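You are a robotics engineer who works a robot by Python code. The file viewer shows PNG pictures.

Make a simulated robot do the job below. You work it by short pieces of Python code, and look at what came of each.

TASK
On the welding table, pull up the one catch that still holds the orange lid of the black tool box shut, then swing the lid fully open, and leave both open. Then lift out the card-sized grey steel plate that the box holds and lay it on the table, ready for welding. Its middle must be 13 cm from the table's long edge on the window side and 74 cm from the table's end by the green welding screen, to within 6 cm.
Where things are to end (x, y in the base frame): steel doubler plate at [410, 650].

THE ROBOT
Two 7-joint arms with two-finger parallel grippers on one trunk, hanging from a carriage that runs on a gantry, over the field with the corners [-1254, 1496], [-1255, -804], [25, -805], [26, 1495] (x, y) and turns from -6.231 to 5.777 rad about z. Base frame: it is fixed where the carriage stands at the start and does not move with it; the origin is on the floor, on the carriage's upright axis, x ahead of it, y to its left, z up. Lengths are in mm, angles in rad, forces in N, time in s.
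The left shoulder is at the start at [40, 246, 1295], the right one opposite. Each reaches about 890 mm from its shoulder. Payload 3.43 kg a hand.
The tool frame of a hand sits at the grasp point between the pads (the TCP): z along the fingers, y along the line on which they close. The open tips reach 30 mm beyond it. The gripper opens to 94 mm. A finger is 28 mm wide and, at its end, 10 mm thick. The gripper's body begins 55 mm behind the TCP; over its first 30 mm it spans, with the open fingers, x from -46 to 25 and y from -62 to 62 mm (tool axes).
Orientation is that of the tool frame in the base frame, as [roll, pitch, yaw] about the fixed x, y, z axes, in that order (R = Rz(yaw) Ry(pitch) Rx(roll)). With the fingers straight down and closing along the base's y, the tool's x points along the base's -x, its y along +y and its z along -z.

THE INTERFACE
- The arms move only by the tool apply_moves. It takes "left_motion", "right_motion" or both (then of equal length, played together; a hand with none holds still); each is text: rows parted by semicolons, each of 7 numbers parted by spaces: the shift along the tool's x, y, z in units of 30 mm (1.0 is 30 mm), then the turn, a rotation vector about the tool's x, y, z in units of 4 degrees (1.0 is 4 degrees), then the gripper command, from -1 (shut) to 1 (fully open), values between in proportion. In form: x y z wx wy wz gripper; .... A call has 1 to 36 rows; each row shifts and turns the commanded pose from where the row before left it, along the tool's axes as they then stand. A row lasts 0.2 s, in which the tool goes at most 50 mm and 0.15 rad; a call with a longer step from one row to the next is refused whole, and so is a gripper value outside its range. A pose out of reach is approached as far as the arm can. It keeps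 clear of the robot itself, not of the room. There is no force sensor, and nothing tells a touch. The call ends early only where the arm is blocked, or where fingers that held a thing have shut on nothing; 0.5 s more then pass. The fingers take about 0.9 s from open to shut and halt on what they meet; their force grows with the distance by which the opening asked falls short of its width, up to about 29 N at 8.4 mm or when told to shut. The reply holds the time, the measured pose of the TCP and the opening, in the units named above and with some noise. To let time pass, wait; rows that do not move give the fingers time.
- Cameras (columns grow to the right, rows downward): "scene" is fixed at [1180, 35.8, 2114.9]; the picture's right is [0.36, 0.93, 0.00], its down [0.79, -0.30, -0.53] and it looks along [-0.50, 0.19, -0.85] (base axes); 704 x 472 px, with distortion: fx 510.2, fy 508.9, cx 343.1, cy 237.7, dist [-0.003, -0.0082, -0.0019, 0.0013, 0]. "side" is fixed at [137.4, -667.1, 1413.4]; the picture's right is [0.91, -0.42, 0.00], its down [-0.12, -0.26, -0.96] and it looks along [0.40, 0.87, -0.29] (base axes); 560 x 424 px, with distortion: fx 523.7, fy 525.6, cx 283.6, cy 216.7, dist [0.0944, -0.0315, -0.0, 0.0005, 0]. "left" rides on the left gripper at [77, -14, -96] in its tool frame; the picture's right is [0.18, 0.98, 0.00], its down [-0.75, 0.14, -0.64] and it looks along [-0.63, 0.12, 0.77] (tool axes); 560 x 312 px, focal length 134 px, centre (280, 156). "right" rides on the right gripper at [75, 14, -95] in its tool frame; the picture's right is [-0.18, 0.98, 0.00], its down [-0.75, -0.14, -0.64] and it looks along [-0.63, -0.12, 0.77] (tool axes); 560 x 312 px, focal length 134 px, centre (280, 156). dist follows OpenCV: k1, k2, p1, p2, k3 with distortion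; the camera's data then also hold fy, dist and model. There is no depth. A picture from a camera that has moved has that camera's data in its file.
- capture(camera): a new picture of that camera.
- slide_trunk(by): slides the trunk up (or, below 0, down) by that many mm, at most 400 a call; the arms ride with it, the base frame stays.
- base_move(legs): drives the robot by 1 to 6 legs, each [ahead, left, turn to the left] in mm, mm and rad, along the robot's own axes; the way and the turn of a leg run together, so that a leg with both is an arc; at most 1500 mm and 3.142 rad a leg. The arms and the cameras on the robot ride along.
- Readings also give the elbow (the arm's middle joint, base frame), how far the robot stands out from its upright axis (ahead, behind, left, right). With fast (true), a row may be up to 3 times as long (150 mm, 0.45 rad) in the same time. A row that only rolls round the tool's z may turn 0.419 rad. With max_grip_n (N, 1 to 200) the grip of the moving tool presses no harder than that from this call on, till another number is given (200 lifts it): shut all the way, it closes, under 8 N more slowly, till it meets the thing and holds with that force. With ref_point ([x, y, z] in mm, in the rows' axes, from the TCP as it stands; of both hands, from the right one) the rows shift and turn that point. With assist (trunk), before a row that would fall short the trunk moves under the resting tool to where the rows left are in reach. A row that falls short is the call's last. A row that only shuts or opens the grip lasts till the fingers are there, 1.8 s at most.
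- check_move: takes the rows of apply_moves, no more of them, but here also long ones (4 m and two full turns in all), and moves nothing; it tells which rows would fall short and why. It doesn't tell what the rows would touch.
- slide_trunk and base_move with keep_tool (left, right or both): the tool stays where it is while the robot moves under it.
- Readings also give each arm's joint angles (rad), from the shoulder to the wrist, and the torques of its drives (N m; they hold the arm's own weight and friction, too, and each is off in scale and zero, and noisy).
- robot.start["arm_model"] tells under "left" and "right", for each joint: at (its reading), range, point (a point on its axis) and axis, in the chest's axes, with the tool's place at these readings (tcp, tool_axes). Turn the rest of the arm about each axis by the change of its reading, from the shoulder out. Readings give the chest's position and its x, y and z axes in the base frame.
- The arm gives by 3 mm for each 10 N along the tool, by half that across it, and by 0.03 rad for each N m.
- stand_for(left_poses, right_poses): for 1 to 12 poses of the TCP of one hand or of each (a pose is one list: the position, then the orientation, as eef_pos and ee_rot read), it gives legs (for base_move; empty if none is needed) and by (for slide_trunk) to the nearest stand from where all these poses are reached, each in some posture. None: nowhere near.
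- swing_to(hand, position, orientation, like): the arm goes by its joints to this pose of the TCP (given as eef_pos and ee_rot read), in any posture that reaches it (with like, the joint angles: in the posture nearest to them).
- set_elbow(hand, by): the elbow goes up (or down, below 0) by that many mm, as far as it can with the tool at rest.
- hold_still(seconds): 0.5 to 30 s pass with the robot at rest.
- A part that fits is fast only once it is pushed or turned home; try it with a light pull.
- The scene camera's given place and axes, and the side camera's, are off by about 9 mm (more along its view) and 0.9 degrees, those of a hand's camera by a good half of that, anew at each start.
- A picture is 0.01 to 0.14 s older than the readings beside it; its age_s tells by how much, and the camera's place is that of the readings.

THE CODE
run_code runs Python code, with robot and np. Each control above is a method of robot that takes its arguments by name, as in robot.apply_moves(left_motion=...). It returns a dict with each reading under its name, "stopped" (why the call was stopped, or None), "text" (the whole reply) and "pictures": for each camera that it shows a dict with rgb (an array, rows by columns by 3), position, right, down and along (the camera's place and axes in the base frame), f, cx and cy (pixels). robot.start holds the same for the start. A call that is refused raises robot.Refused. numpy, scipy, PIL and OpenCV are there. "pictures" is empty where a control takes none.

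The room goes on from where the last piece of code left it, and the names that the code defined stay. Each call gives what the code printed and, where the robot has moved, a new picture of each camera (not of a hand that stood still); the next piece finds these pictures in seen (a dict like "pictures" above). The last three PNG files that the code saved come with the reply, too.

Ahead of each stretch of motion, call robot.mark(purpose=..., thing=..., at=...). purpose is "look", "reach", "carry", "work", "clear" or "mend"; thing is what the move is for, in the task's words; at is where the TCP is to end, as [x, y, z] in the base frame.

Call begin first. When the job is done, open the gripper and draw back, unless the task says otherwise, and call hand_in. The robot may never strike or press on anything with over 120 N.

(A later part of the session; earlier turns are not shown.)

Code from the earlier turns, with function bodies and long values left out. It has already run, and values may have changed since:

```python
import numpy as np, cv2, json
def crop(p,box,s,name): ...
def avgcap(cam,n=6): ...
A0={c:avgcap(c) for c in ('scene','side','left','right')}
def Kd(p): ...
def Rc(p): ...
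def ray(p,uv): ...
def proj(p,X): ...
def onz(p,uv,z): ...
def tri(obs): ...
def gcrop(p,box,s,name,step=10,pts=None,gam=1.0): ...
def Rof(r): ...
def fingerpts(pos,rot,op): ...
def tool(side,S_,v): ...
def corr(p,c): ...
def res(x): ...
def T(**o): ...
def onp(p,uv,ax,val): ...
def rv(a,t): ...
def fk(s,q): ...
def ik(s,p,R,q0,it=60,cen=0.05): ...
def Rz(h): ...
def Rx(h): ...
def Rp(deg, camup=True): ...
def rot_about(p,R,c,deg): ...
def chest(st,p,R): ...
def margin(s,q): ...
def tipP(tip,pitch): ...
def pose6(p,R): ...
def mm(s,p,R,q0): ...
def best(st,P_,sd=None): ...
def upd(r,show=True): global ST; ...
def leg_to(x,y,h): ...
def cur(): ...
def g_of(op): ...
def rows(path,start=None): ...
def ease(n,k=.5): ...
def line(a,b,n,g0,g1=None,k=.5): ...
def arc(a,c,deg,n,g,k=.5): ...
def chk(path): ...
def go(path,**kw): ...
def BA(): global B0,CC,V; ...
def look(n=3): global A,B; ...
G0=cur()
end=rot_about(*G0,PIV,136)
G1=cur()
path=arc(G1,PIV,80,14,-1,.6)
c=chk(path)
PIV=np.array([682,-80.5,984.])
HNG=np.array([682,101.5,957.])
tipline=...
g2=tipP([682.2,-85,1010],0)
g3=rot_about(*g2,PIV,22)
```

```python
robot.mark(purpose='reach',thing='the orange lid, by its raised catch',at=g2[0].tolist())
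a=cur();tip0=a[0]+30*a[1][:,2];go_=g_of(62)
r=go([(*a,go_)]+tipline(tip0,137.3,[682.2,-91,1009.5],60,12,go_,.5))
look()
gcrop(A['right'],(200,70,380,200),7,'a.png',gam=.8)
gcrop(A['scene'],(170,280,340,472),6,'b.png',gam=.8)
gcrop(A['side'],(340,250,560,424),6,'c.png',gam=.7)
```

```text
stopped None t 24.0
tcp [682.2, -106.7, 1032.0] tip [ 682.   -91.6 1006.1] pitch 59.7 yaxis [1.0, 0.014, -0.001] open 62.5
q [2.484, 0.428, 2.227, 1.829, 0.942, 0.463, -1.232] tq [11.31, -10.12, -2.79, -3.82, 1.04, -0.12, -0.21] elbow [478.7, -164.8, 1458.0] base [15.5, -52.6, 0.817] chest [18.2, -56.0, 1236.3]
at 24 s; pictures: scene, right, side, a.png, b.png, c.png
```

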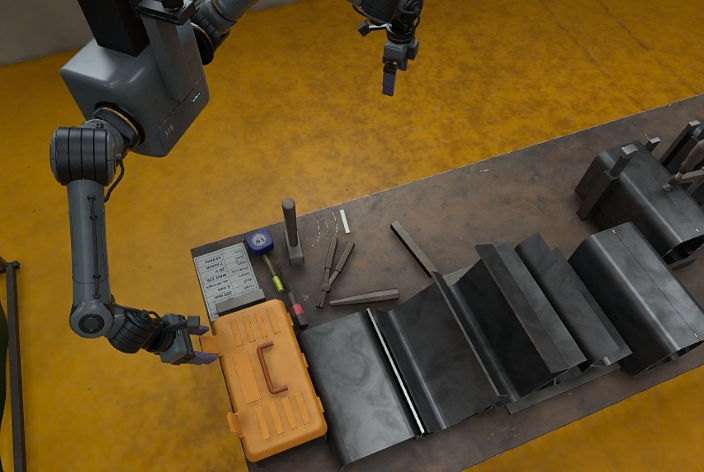

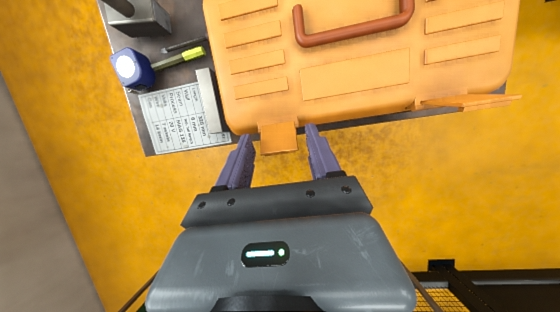

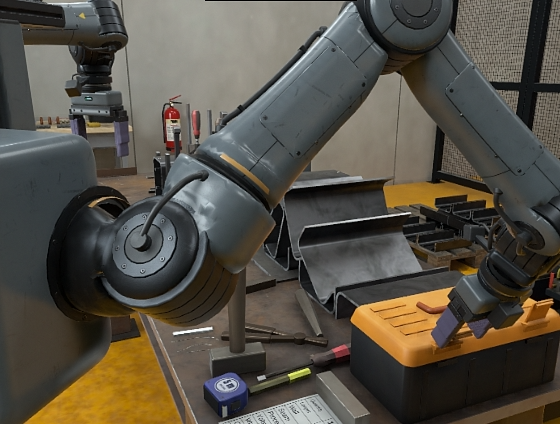

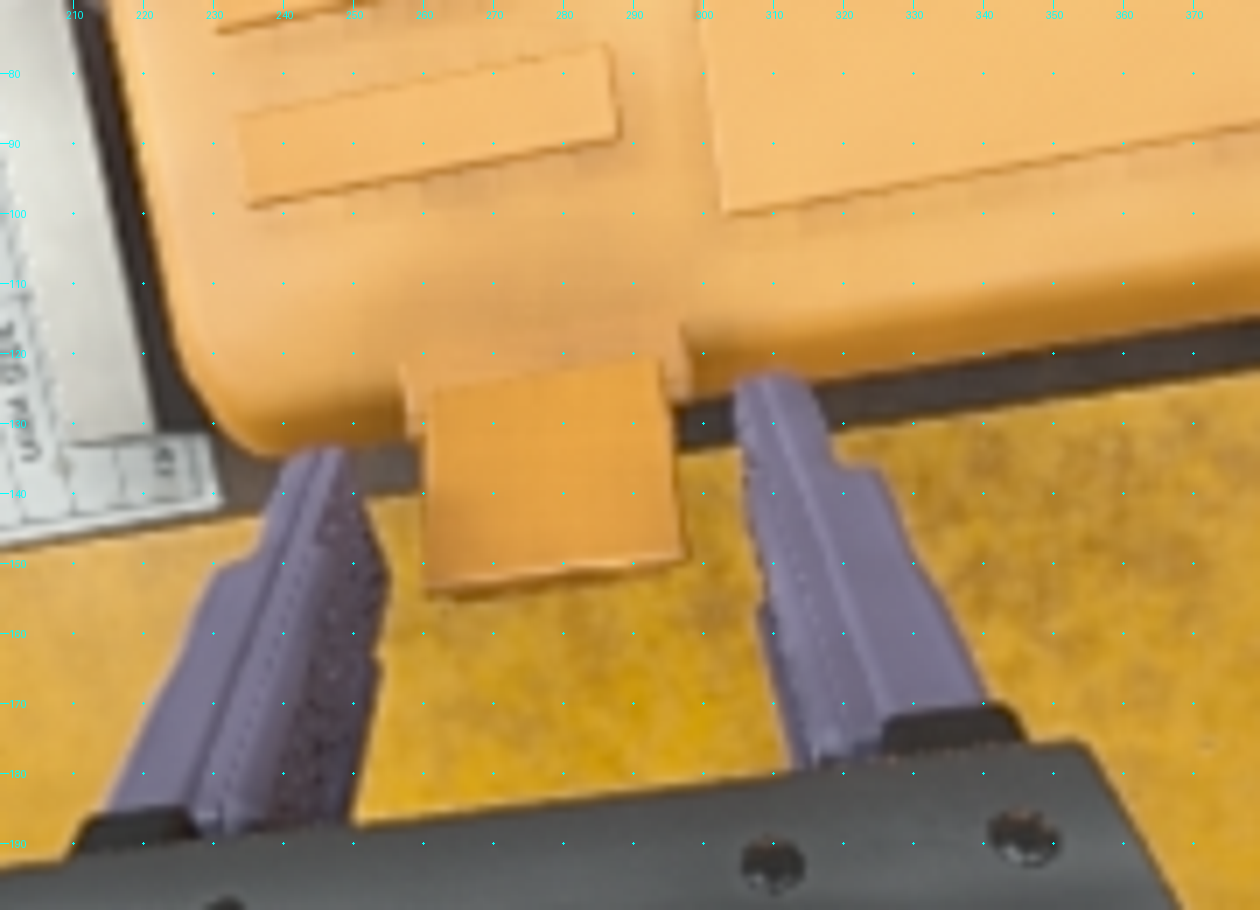

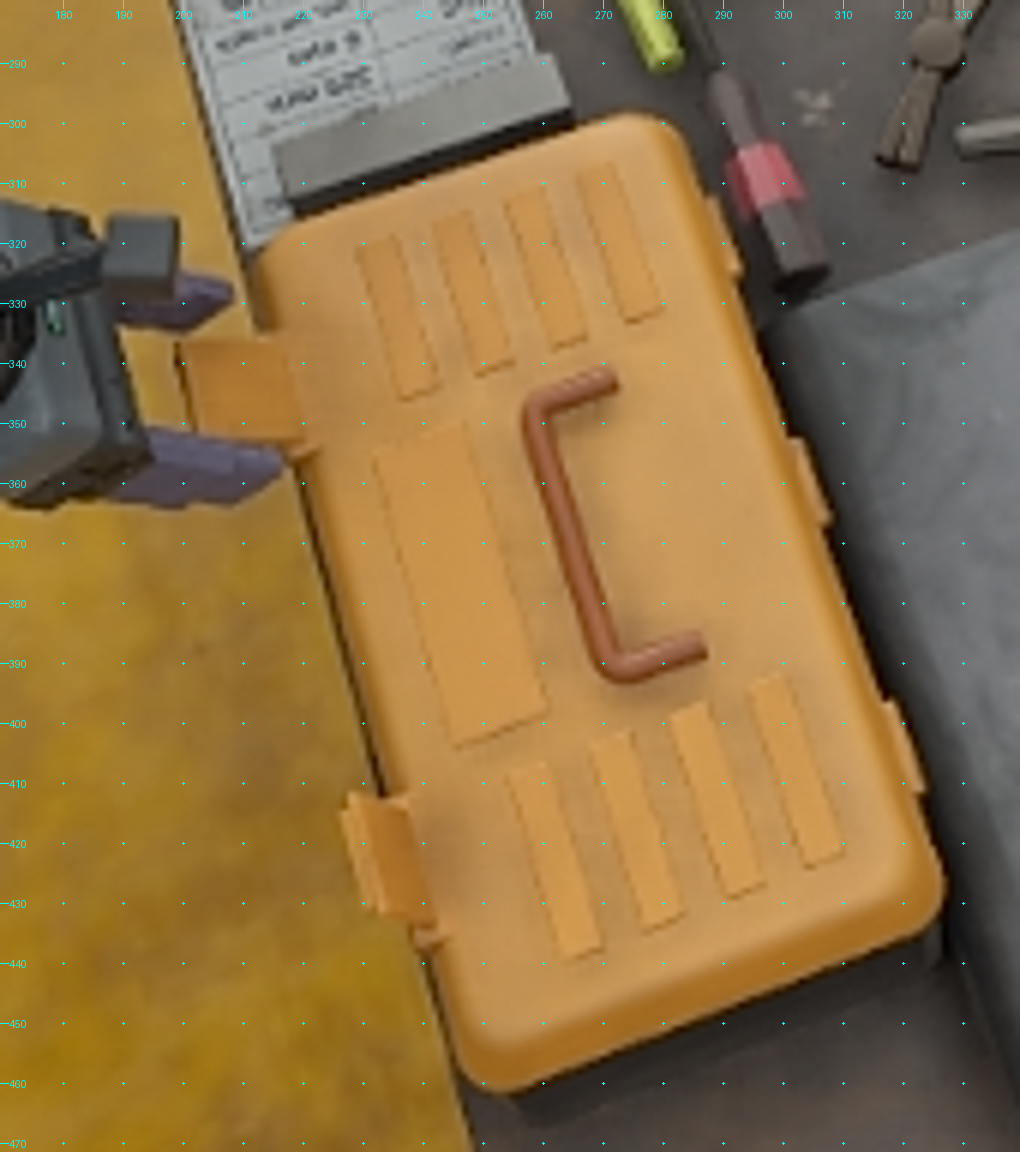

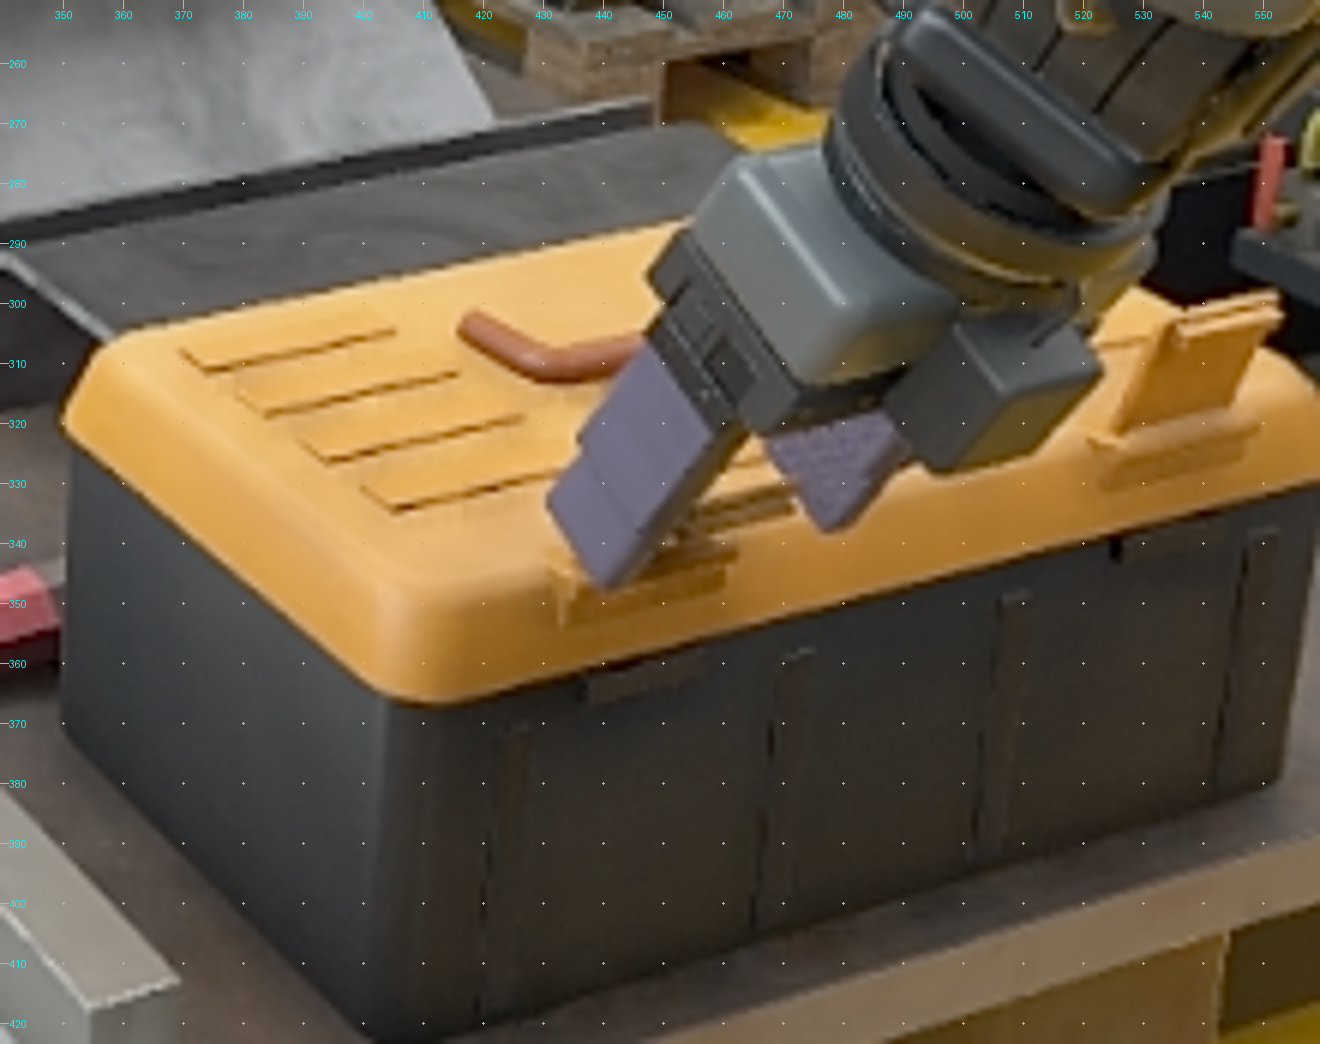

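```python
print(tri([(B['right'],(260.3,153.7)),(B['scene'],(200.3,336))]))
print('other',tri([(B['scene'],(228.5,411.5)),(B['side'],(533,302))]))
a=cur();g2=tipP([682,-84,1011],0)
tip0=a[0]+30*a[1][:,2]
path=tipline(tip0,59.7,[682,-84,1011],0,10,go_,.6)
path=[(p,R,g_of(62-6*(i+1)/10)) for i,(p,R,g) in enumerate(path)]
c=chk(path)
if 'every row' in c['text']: r=go(path+[(*g2,-1)])
look()
gcrop(A['right'],(200,70,380,200),7,'a.png',gam=.8)
gcrop(A['scene'],(170,280,340,472),6,'b.png',gam=.8)
```

```text
(array([ 658.7, -104.3, 1013. ]), [array([-0.1, -1. ]), array([-0.5,  0.1])])
other (array([ 850.4,  -83.9, 1027.9]), [array([-0. ,  0.1]), array([-0.1, -0. ])])
every row is in reach
stopped None t 27.7
tcp [683.1, -114.4, 1012.7] tip [ 683.1  -84.4 1012.7] pitch 0.1 yaxis [1.0, -0.001, -0.001] open 43.4
q [2.714, 1.447, 2.45, 1.496, 1.276, 0.721, -1.33] tq [5.26, -17.54, 5.1, -1.48, 1.54, -0.71, -0.28] elbow [495.1, -402.4, 1246.0] base [15.5, -52.5, 0.817] chest [17.9, -55.0, 1234.4]
at 28 s; pictures: scene, right, side, a.png, b.png
```

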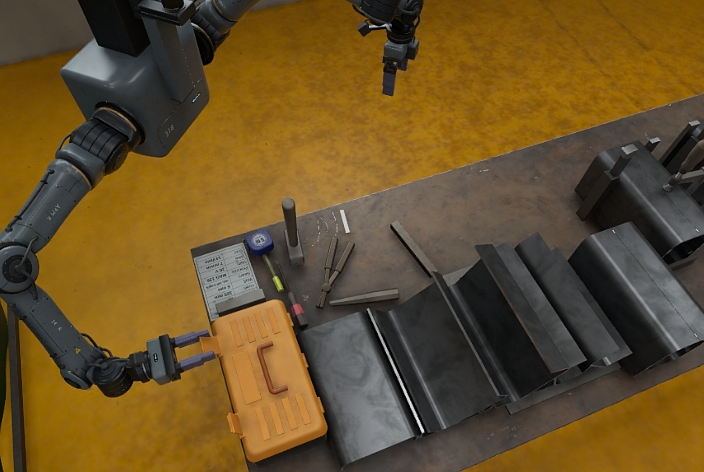

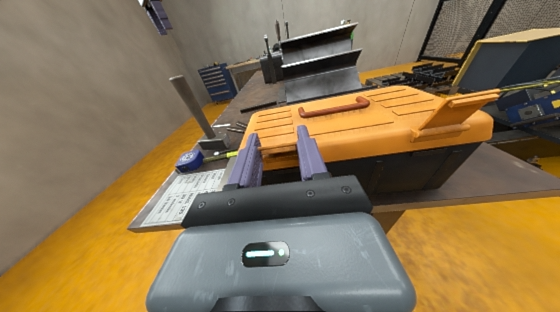

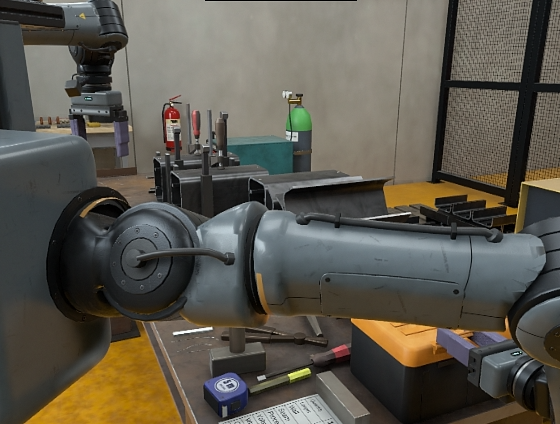

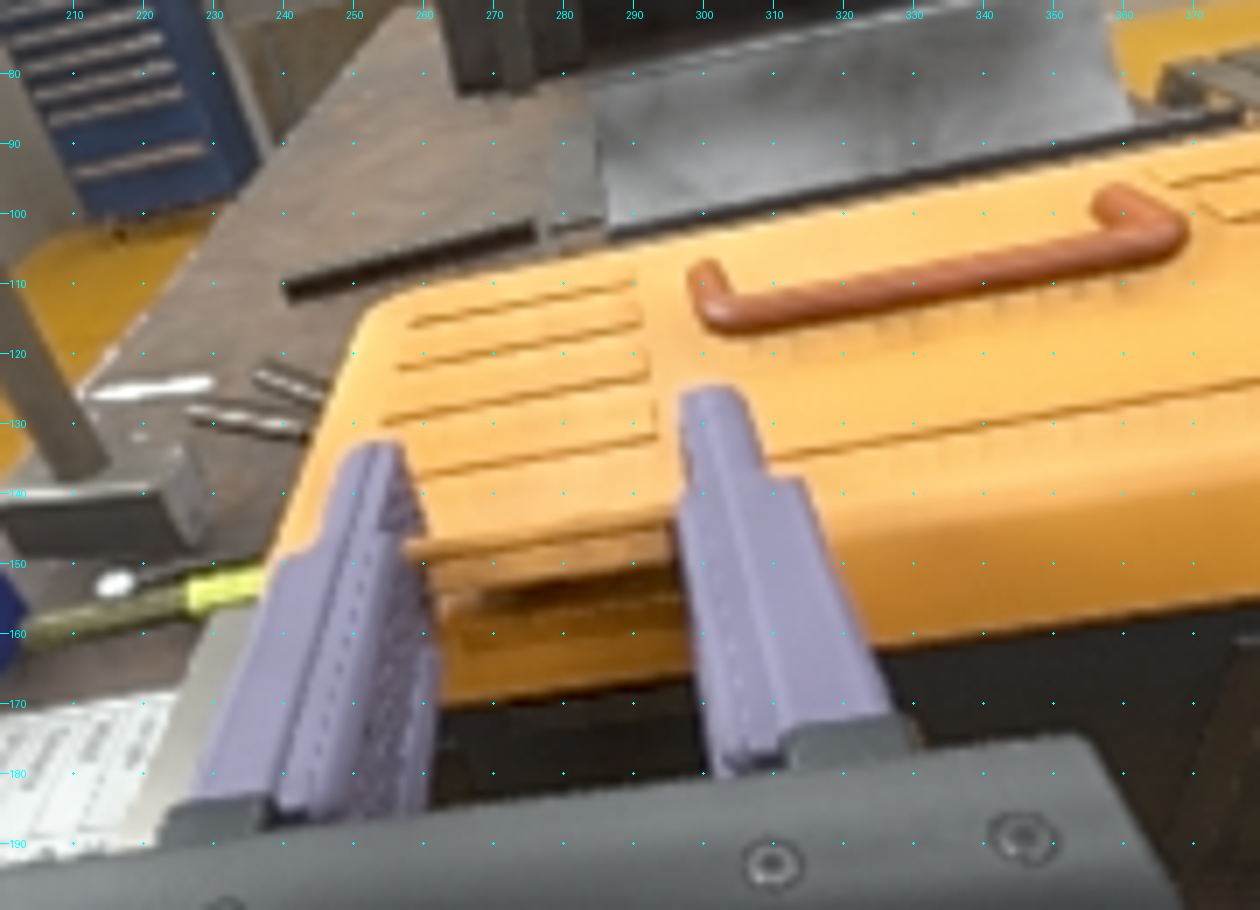

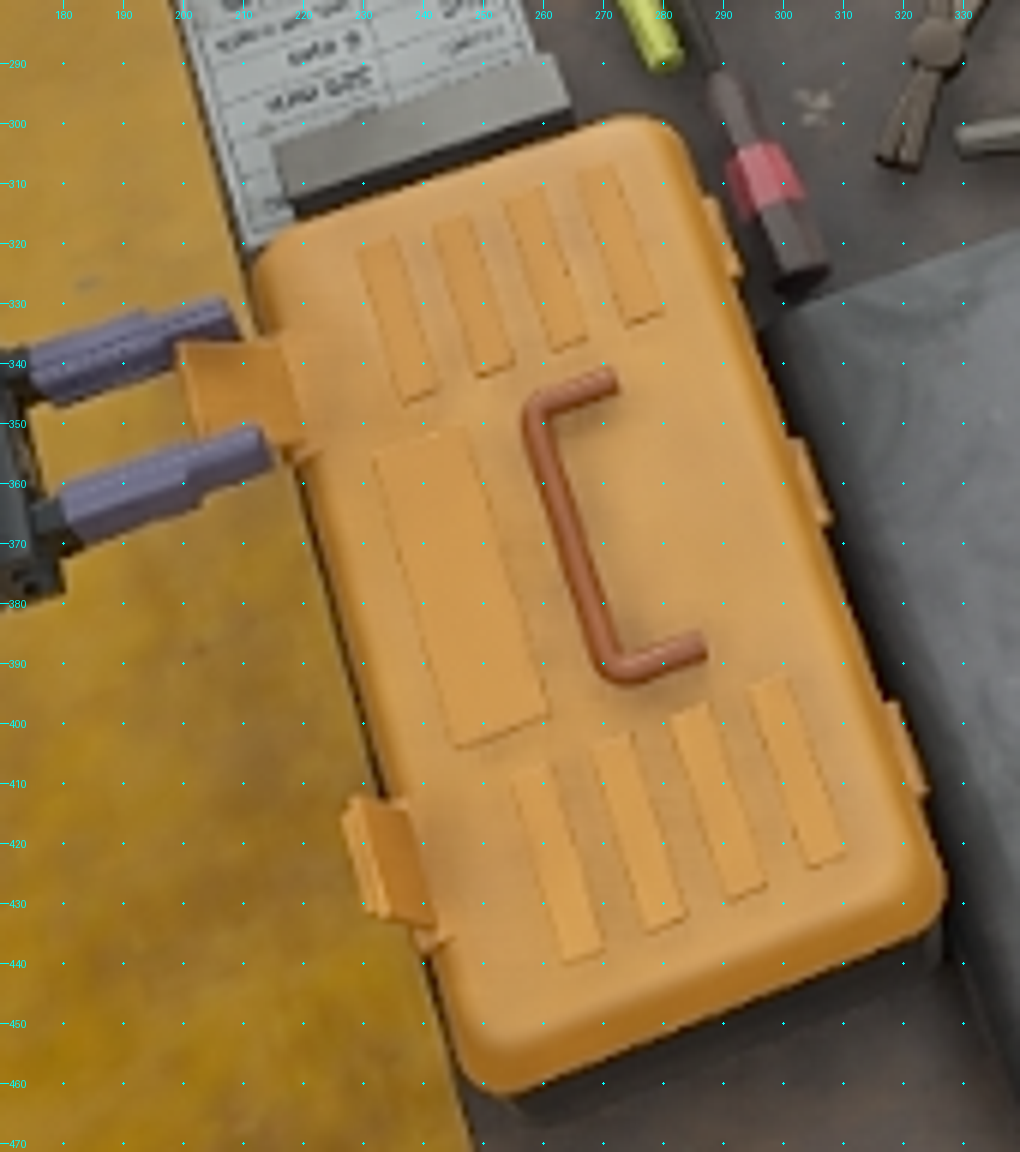

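```python
PIV=np.array([683,-79,984.]);HNG=np.array([683,103,957.])
G2=cur();AL0=A;BL0=B;G3=rot_about(*G2,PIV,22)
robot.mark(purpose='work',thing='the catch and the orange lid of the tool box',at=rot_about(*G3,HNG,55)[0].tolist())
path=arc(G2,PIV,22,5,-1,.5)+arc(G3,HNG,55,14,-1,.6)
c=chk(path)
if 'every row' in c['text']: r=go(path)
look()
gcrop(A['right'],(130,40,560,312),3,'a.png',gam=.6)
gcrop(A['scene'],(170,260,340,472),5.5,'b.png',gam=.6)
gcrop(A['side'],(320,180,560,424),5,'c.png',gam=.6)
```

```text
every row is in reach
stopped None t 32.0
tcp [683.0, 39.7, 1163.4] tip [ 683.    46.2 1134.1] pitch 77.6 yaxis [1.0, -0.011, -0.003] open 43.4
q [2.464, -0.052, 2.292, 1.597, 1.073, 0.7, -0.56] tq [17.03, -3.92, -2.86, -5.88, 0.83, -0.53, -0.4] elbow [385.3, -30.8, 1486.6] base [15.5, -52.6, 0.817] chest [18.4, -55.5, 1234.3]
at 32 s; pictures: scene, right, side, a.png, b.png, c.png
```

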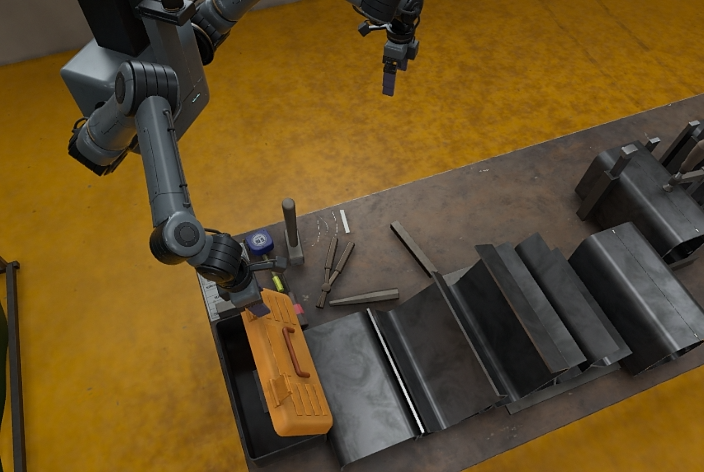

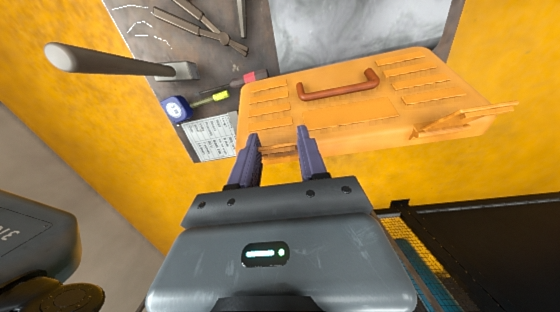

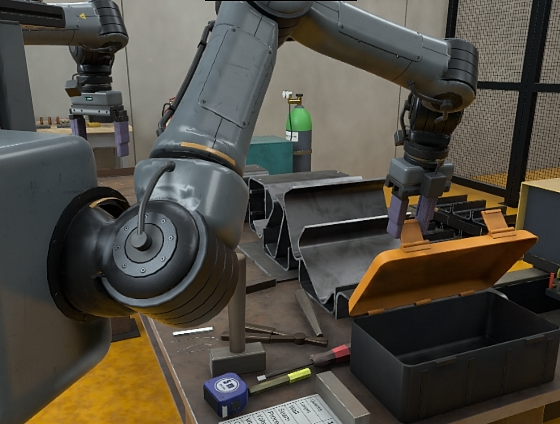

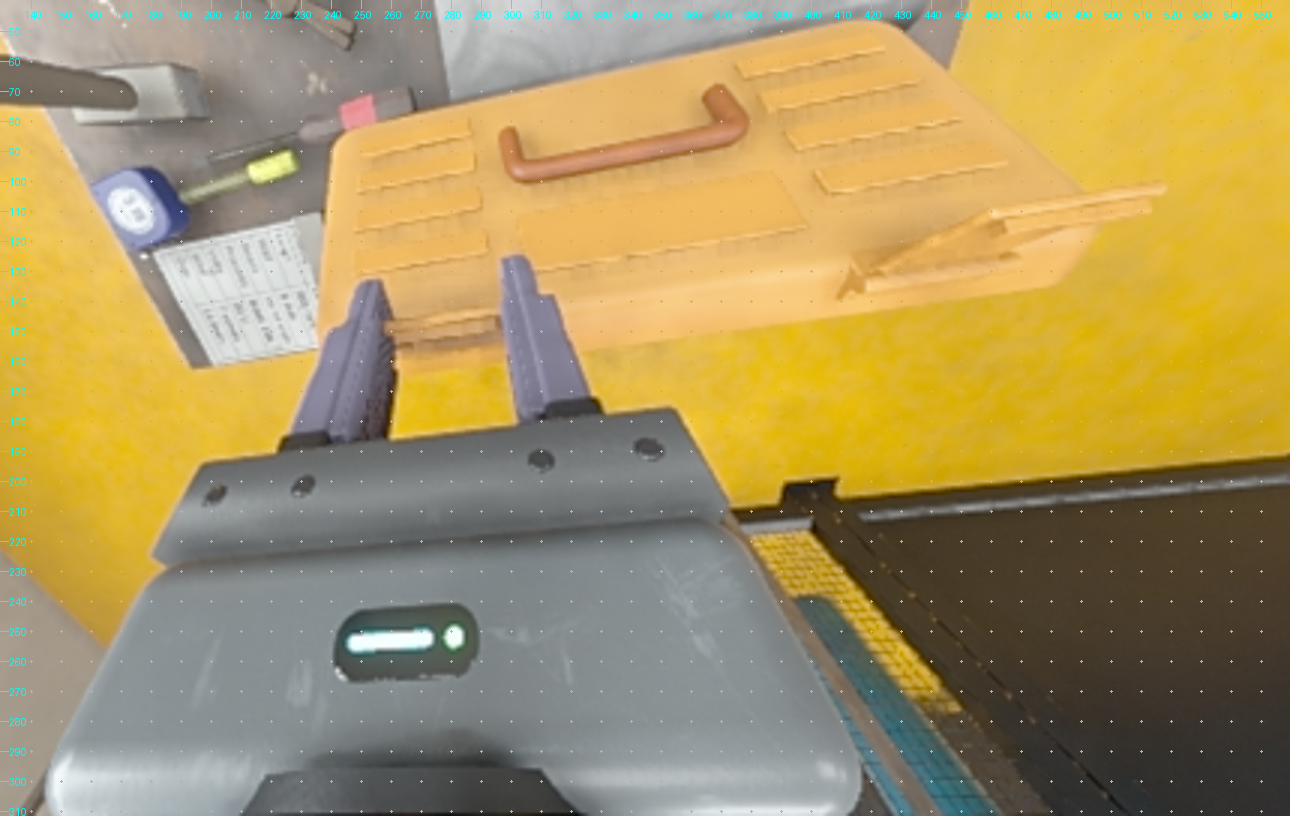

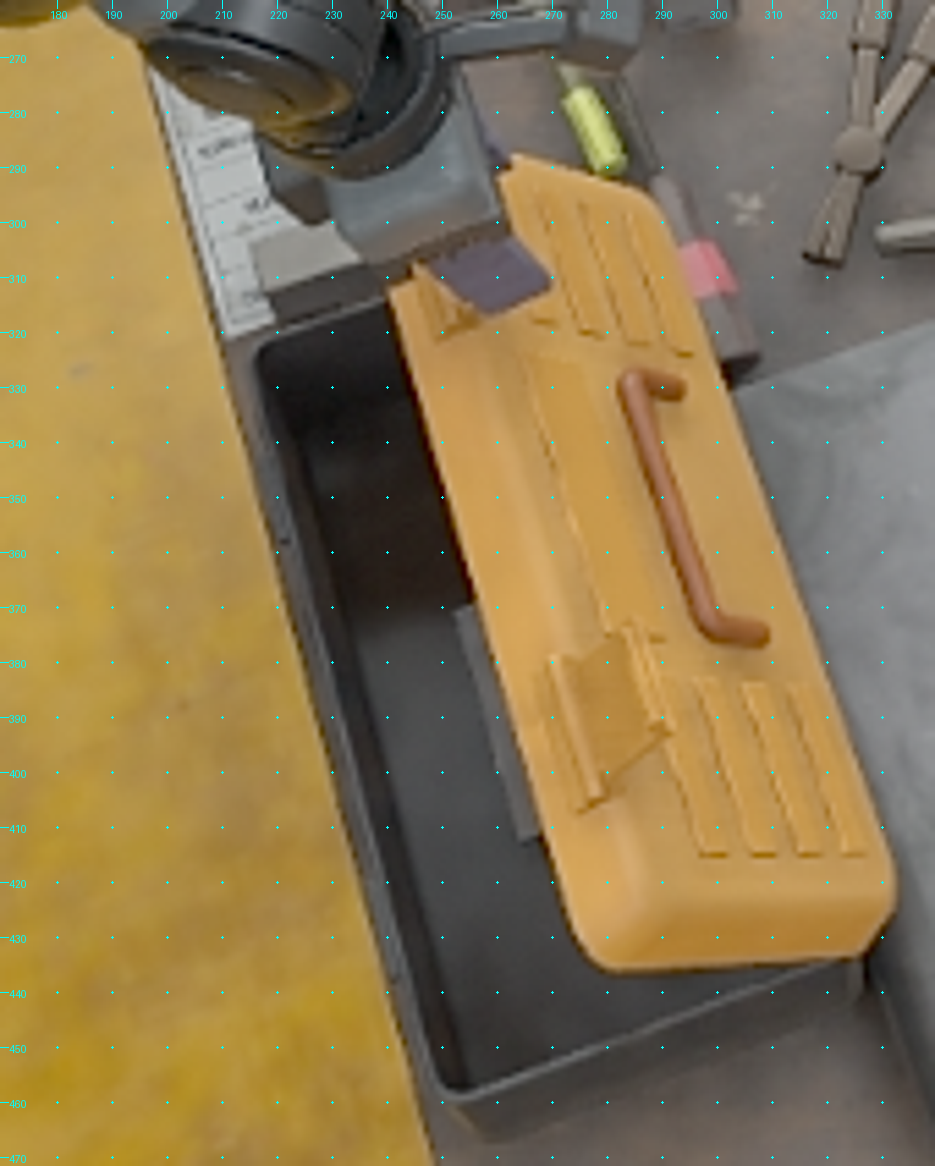

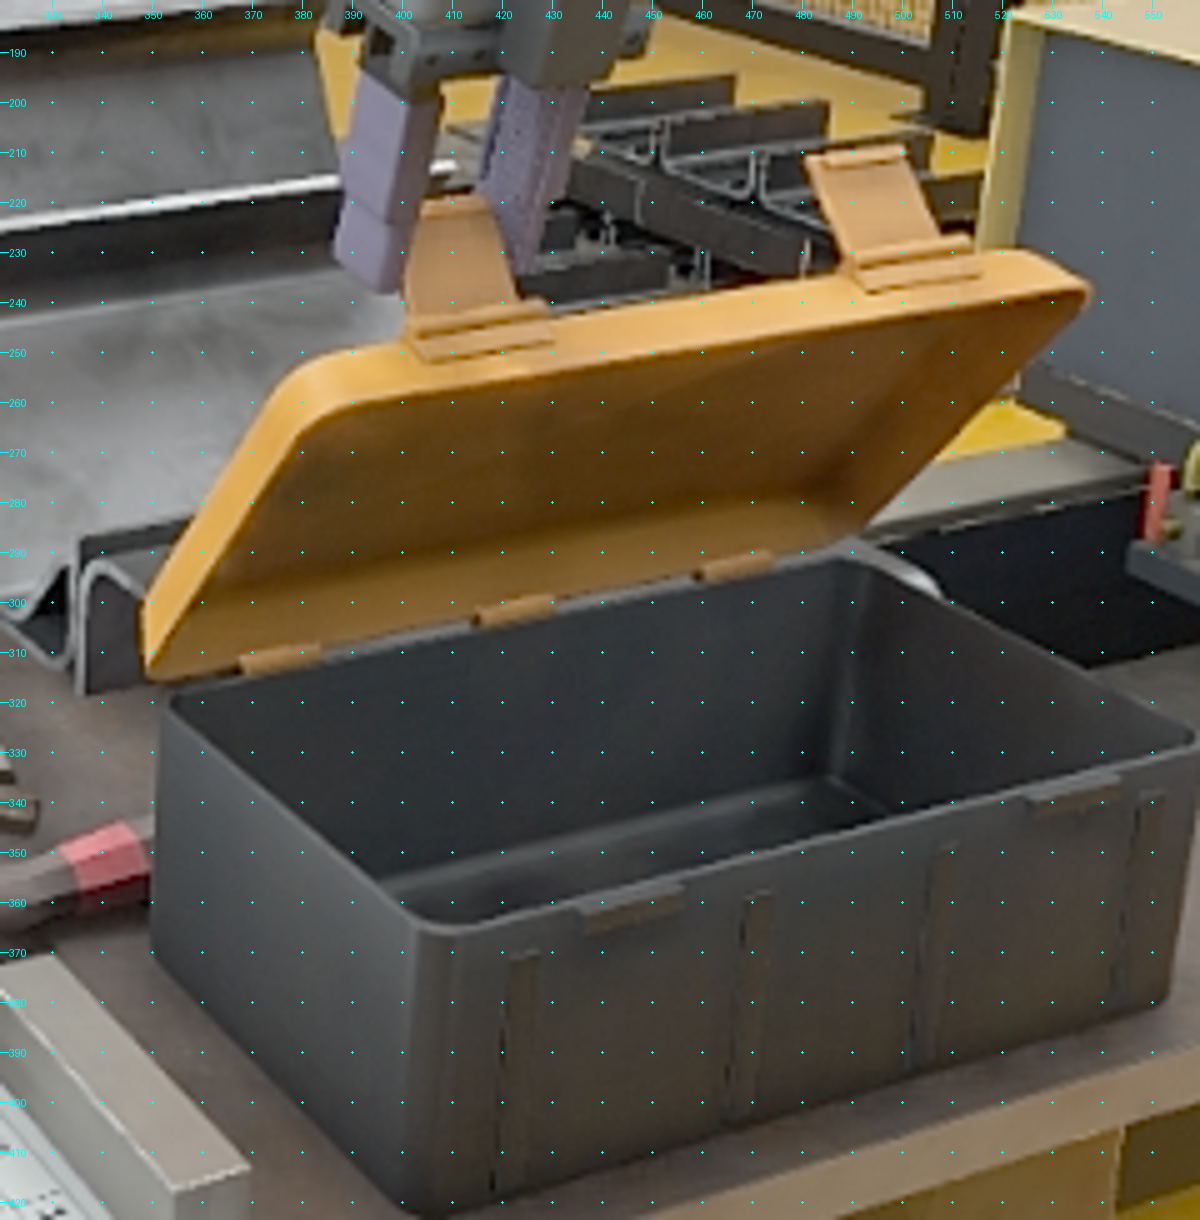

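```python
def gray(p,box): 
    a=np.asarray(p['rgb'],np.float32).mean(2); return a[box[1]:box[3],box[0]:box[2]]
def shift(p0,p1,box,m=6):
    t=gray(p0,box);s=gray(p1,(box[0]-m,box[1]-m,box[2]+m,box[3]+m));u=8
    t=cv2.resize(t,None,fx=u,fy=u,interpolation=cv2.INTER_CUBIC);s=cv2.resize(s,None,fx=u,fy=u,interpolation=cv2.INTER_CUBIC)
    r=cv2.matchTemplate(s,t,cv2.TM_CCOEFF_NORMED);_,v,_,l=cv2.minMaxLoc(r);return (l[0]/u-m,l[1]/u-m,round(v,2))
BOXES={'far bottom':(535,368,554,388),'back bottom':(345,362,365,385),'rib':(500,347,515,358),'rib2':(417,369,432,380),'ref block':(345,402,372,417)}
def boxshift(ref=None):
    for n,b in BOXES.items(): print(n,shift((ref or A0)['side'],A['side'],b),end='; ')
    print()
boxshift()
A55=A;B55=B;G55=cur()
for y in(101,103,105): print([onp(B['side'],uv,1,y) for uv in[(368,312.5),(383.5,310.2),(415,303),(430,300.5),(459.5,294),(473.5,291.7)]])
print('other tip',tri([(B['scene'],(284.5,372.5)),(B['side'],(481,211))]))
print('pred',rot_about(np.array([851,-83.5,1027.9]),np.eye(3),HNG,55)[0])
print('plate',[onz(B['scene'],uv,862) for uv in[(252,370.5),(264,412.5)]])
```

```text
far bottom (0.0, -0.375, 0.98); back bottom (0.625, -0.625, 0.98); rib (0.0, -0.625, 0.51); rib2 (-0.875, -1.375, 0.79); ref block (0.0, 0.0, 0.99); 
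[array([651.6, 101. , 960.8]), array([686.7, 101. , 958.7]), array([760.3, 101. , 959.8]), array([796.9, 101. , 958.4]), array([871. , 101. , 959.2]), array([907.7, 101. , 957.8])]
[array([653. , 103. , 959.6]), array([688.1, 103. , 957.5]), array([762. , 103. , 958.6]), array([798.6, 103. , 957.2]), array([873., 103., 958.]), array([909.7, 103. , 956.6])]
[array([654.4, 105. , 958.4]), array([689.6, 105. , 956.2]), array([763.6, 105. , 957.4]), array([800.4, 105. , 956. ]), array([874.9, 105. , 956.8]), array([911.7, 105. , 955.4])]
other tip (array([ 852.6,   49.1, 1150.3]), [array([ 0.3, -0.6]), array([0.8, 0.2])])
pred [ 851.    54.1 1150.4]
plate [array([723.9, -21.4, 862. ]), array([833.3, -22.7, 862. ])]
at 32 s; pictures: none, as the robot has not moved
```

```python
robot.mark(purpose='work',thing='the orange lid of the tool box',at=rot_about(*G3,HNG,105)[0].tolist())
r=upd(robot.base_move(legs=[leg_to(16,160,.95)],keep_tool='right'))
look();boxshift();print(cur()[0]-G55[0])
chk(arc(G55,HNG,80,16,-1,0))
```

```text
stopped None t 36.9
tcp [683.2, 44.2, 1163.1] tip [ 683.2   50.7 1133.8] pitch 77.6 yaxis [1.0, -0.003, -0.002] open 43.1
q [2.576, 0.216, 1.724, 1.82, 1.126, 0.752, -1.126] tq [8.15, -8.37, -2.28, -5.12, 0.6, -1.08, -0.45] elbow [429.1, 134.9, 1504.3] base [18.7, 156.9, 0.953] chest [19.1, 160.1, 1235.2]
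far bottom (0.0, -0.75, 0.96); back bottom (0.25, -1.25, 0.98); rib (-1.125, -0.625, 0.59); rib2 (-0.875, -1.5, 0.77); ref block (0.0, 0.0, 0.99); 
[ 0.2  4.5 -0.3]
every row is in reach
at 37 s; pictures: scene, right, left, side
```

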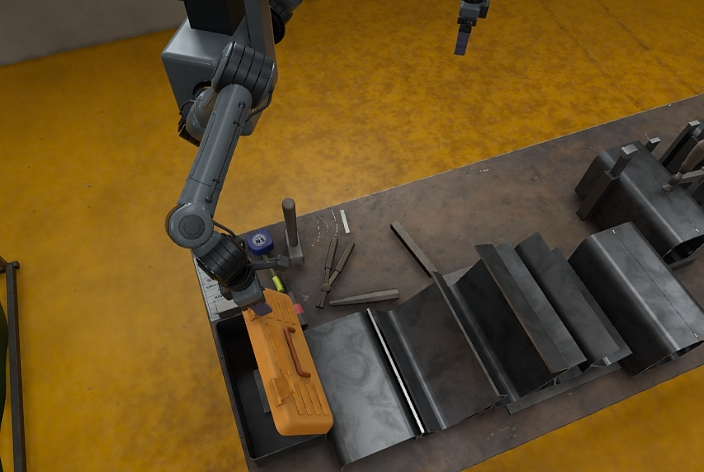

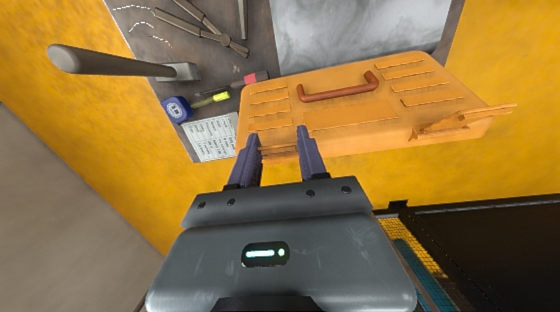

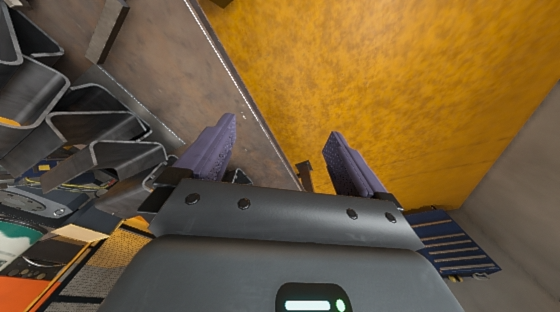

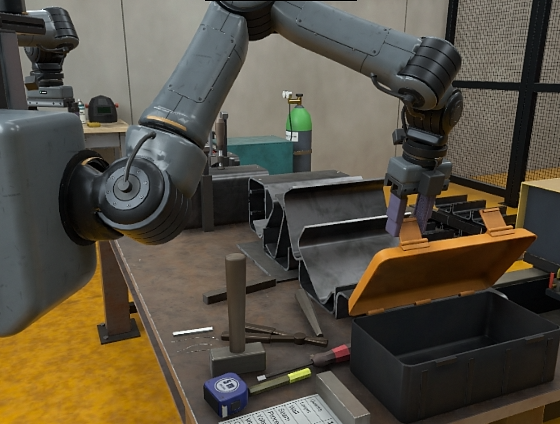

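```python
def lidpose(a,dr=-1.5):
    p,R=rot_about(*G3,HNG,a);tip=p+30*R[:,2];u=tip-HNG;u[0]=0;u/=np.linalg.norm(u);return p+dr*u,R
def lidpath(a0,a1,n,k=.6,dr=-1.5): return [(*lidpose(a0+(a1-a0)*t,dr),-1) for t in ease(n,k)]
r=go(lidpath(56.3,98,11))
look();boxshift()
print('pred',proj(B['side'],rot_about(np.array([851,-83.5,1027.9]),np.eye(3),HNG,98)[0]),proj(B['scene'],rot_about(np.array([851,-83.5,1027.9]),np.eye(3),HNG,98)[0]))
gcrop(A['right'],(130,0,560,230),3,'a.png',gam=.6)
gcrop(A['scene'],(190,240,400,472),5,'b.png',gam=.6)
gcrop(A['side'],(300,150,560,424),4.5,'c.png',gam=.6)
```

```text
stopped None t 39.4
tcp [684.2, 196.7, 1150.3] tip [ 684.   181.5 1124.4] pitch 120.4 yaxis [1.0, -0.008, -0.003] open 43.3
q [2.183, -0.239, 1.962, 1.621, 0.932, 1.047, -0.67] tq [17.37, -1.4, -7.15, -2.37, -0.18, -0.15, -0.36] elbow [364.7, 310.8, 1420.9] base [18.8, 157.0, 0.953] chest [19.9, 160.5, 1236.0]
far bottom (-0.75, -1.125, 0.97); back bottom (0.125, -0.5, 0.9); rib (-1.625, -0.875, 0.5); rib2 (-1.625, -1.625, 0.75); ref block (0.0, 0.0, 0.99); 
pred [[426.7 201.9]] [[356.5 347.9]]
at 39 s; pictures: scene, right, side, a.png, b.png, c.png
```

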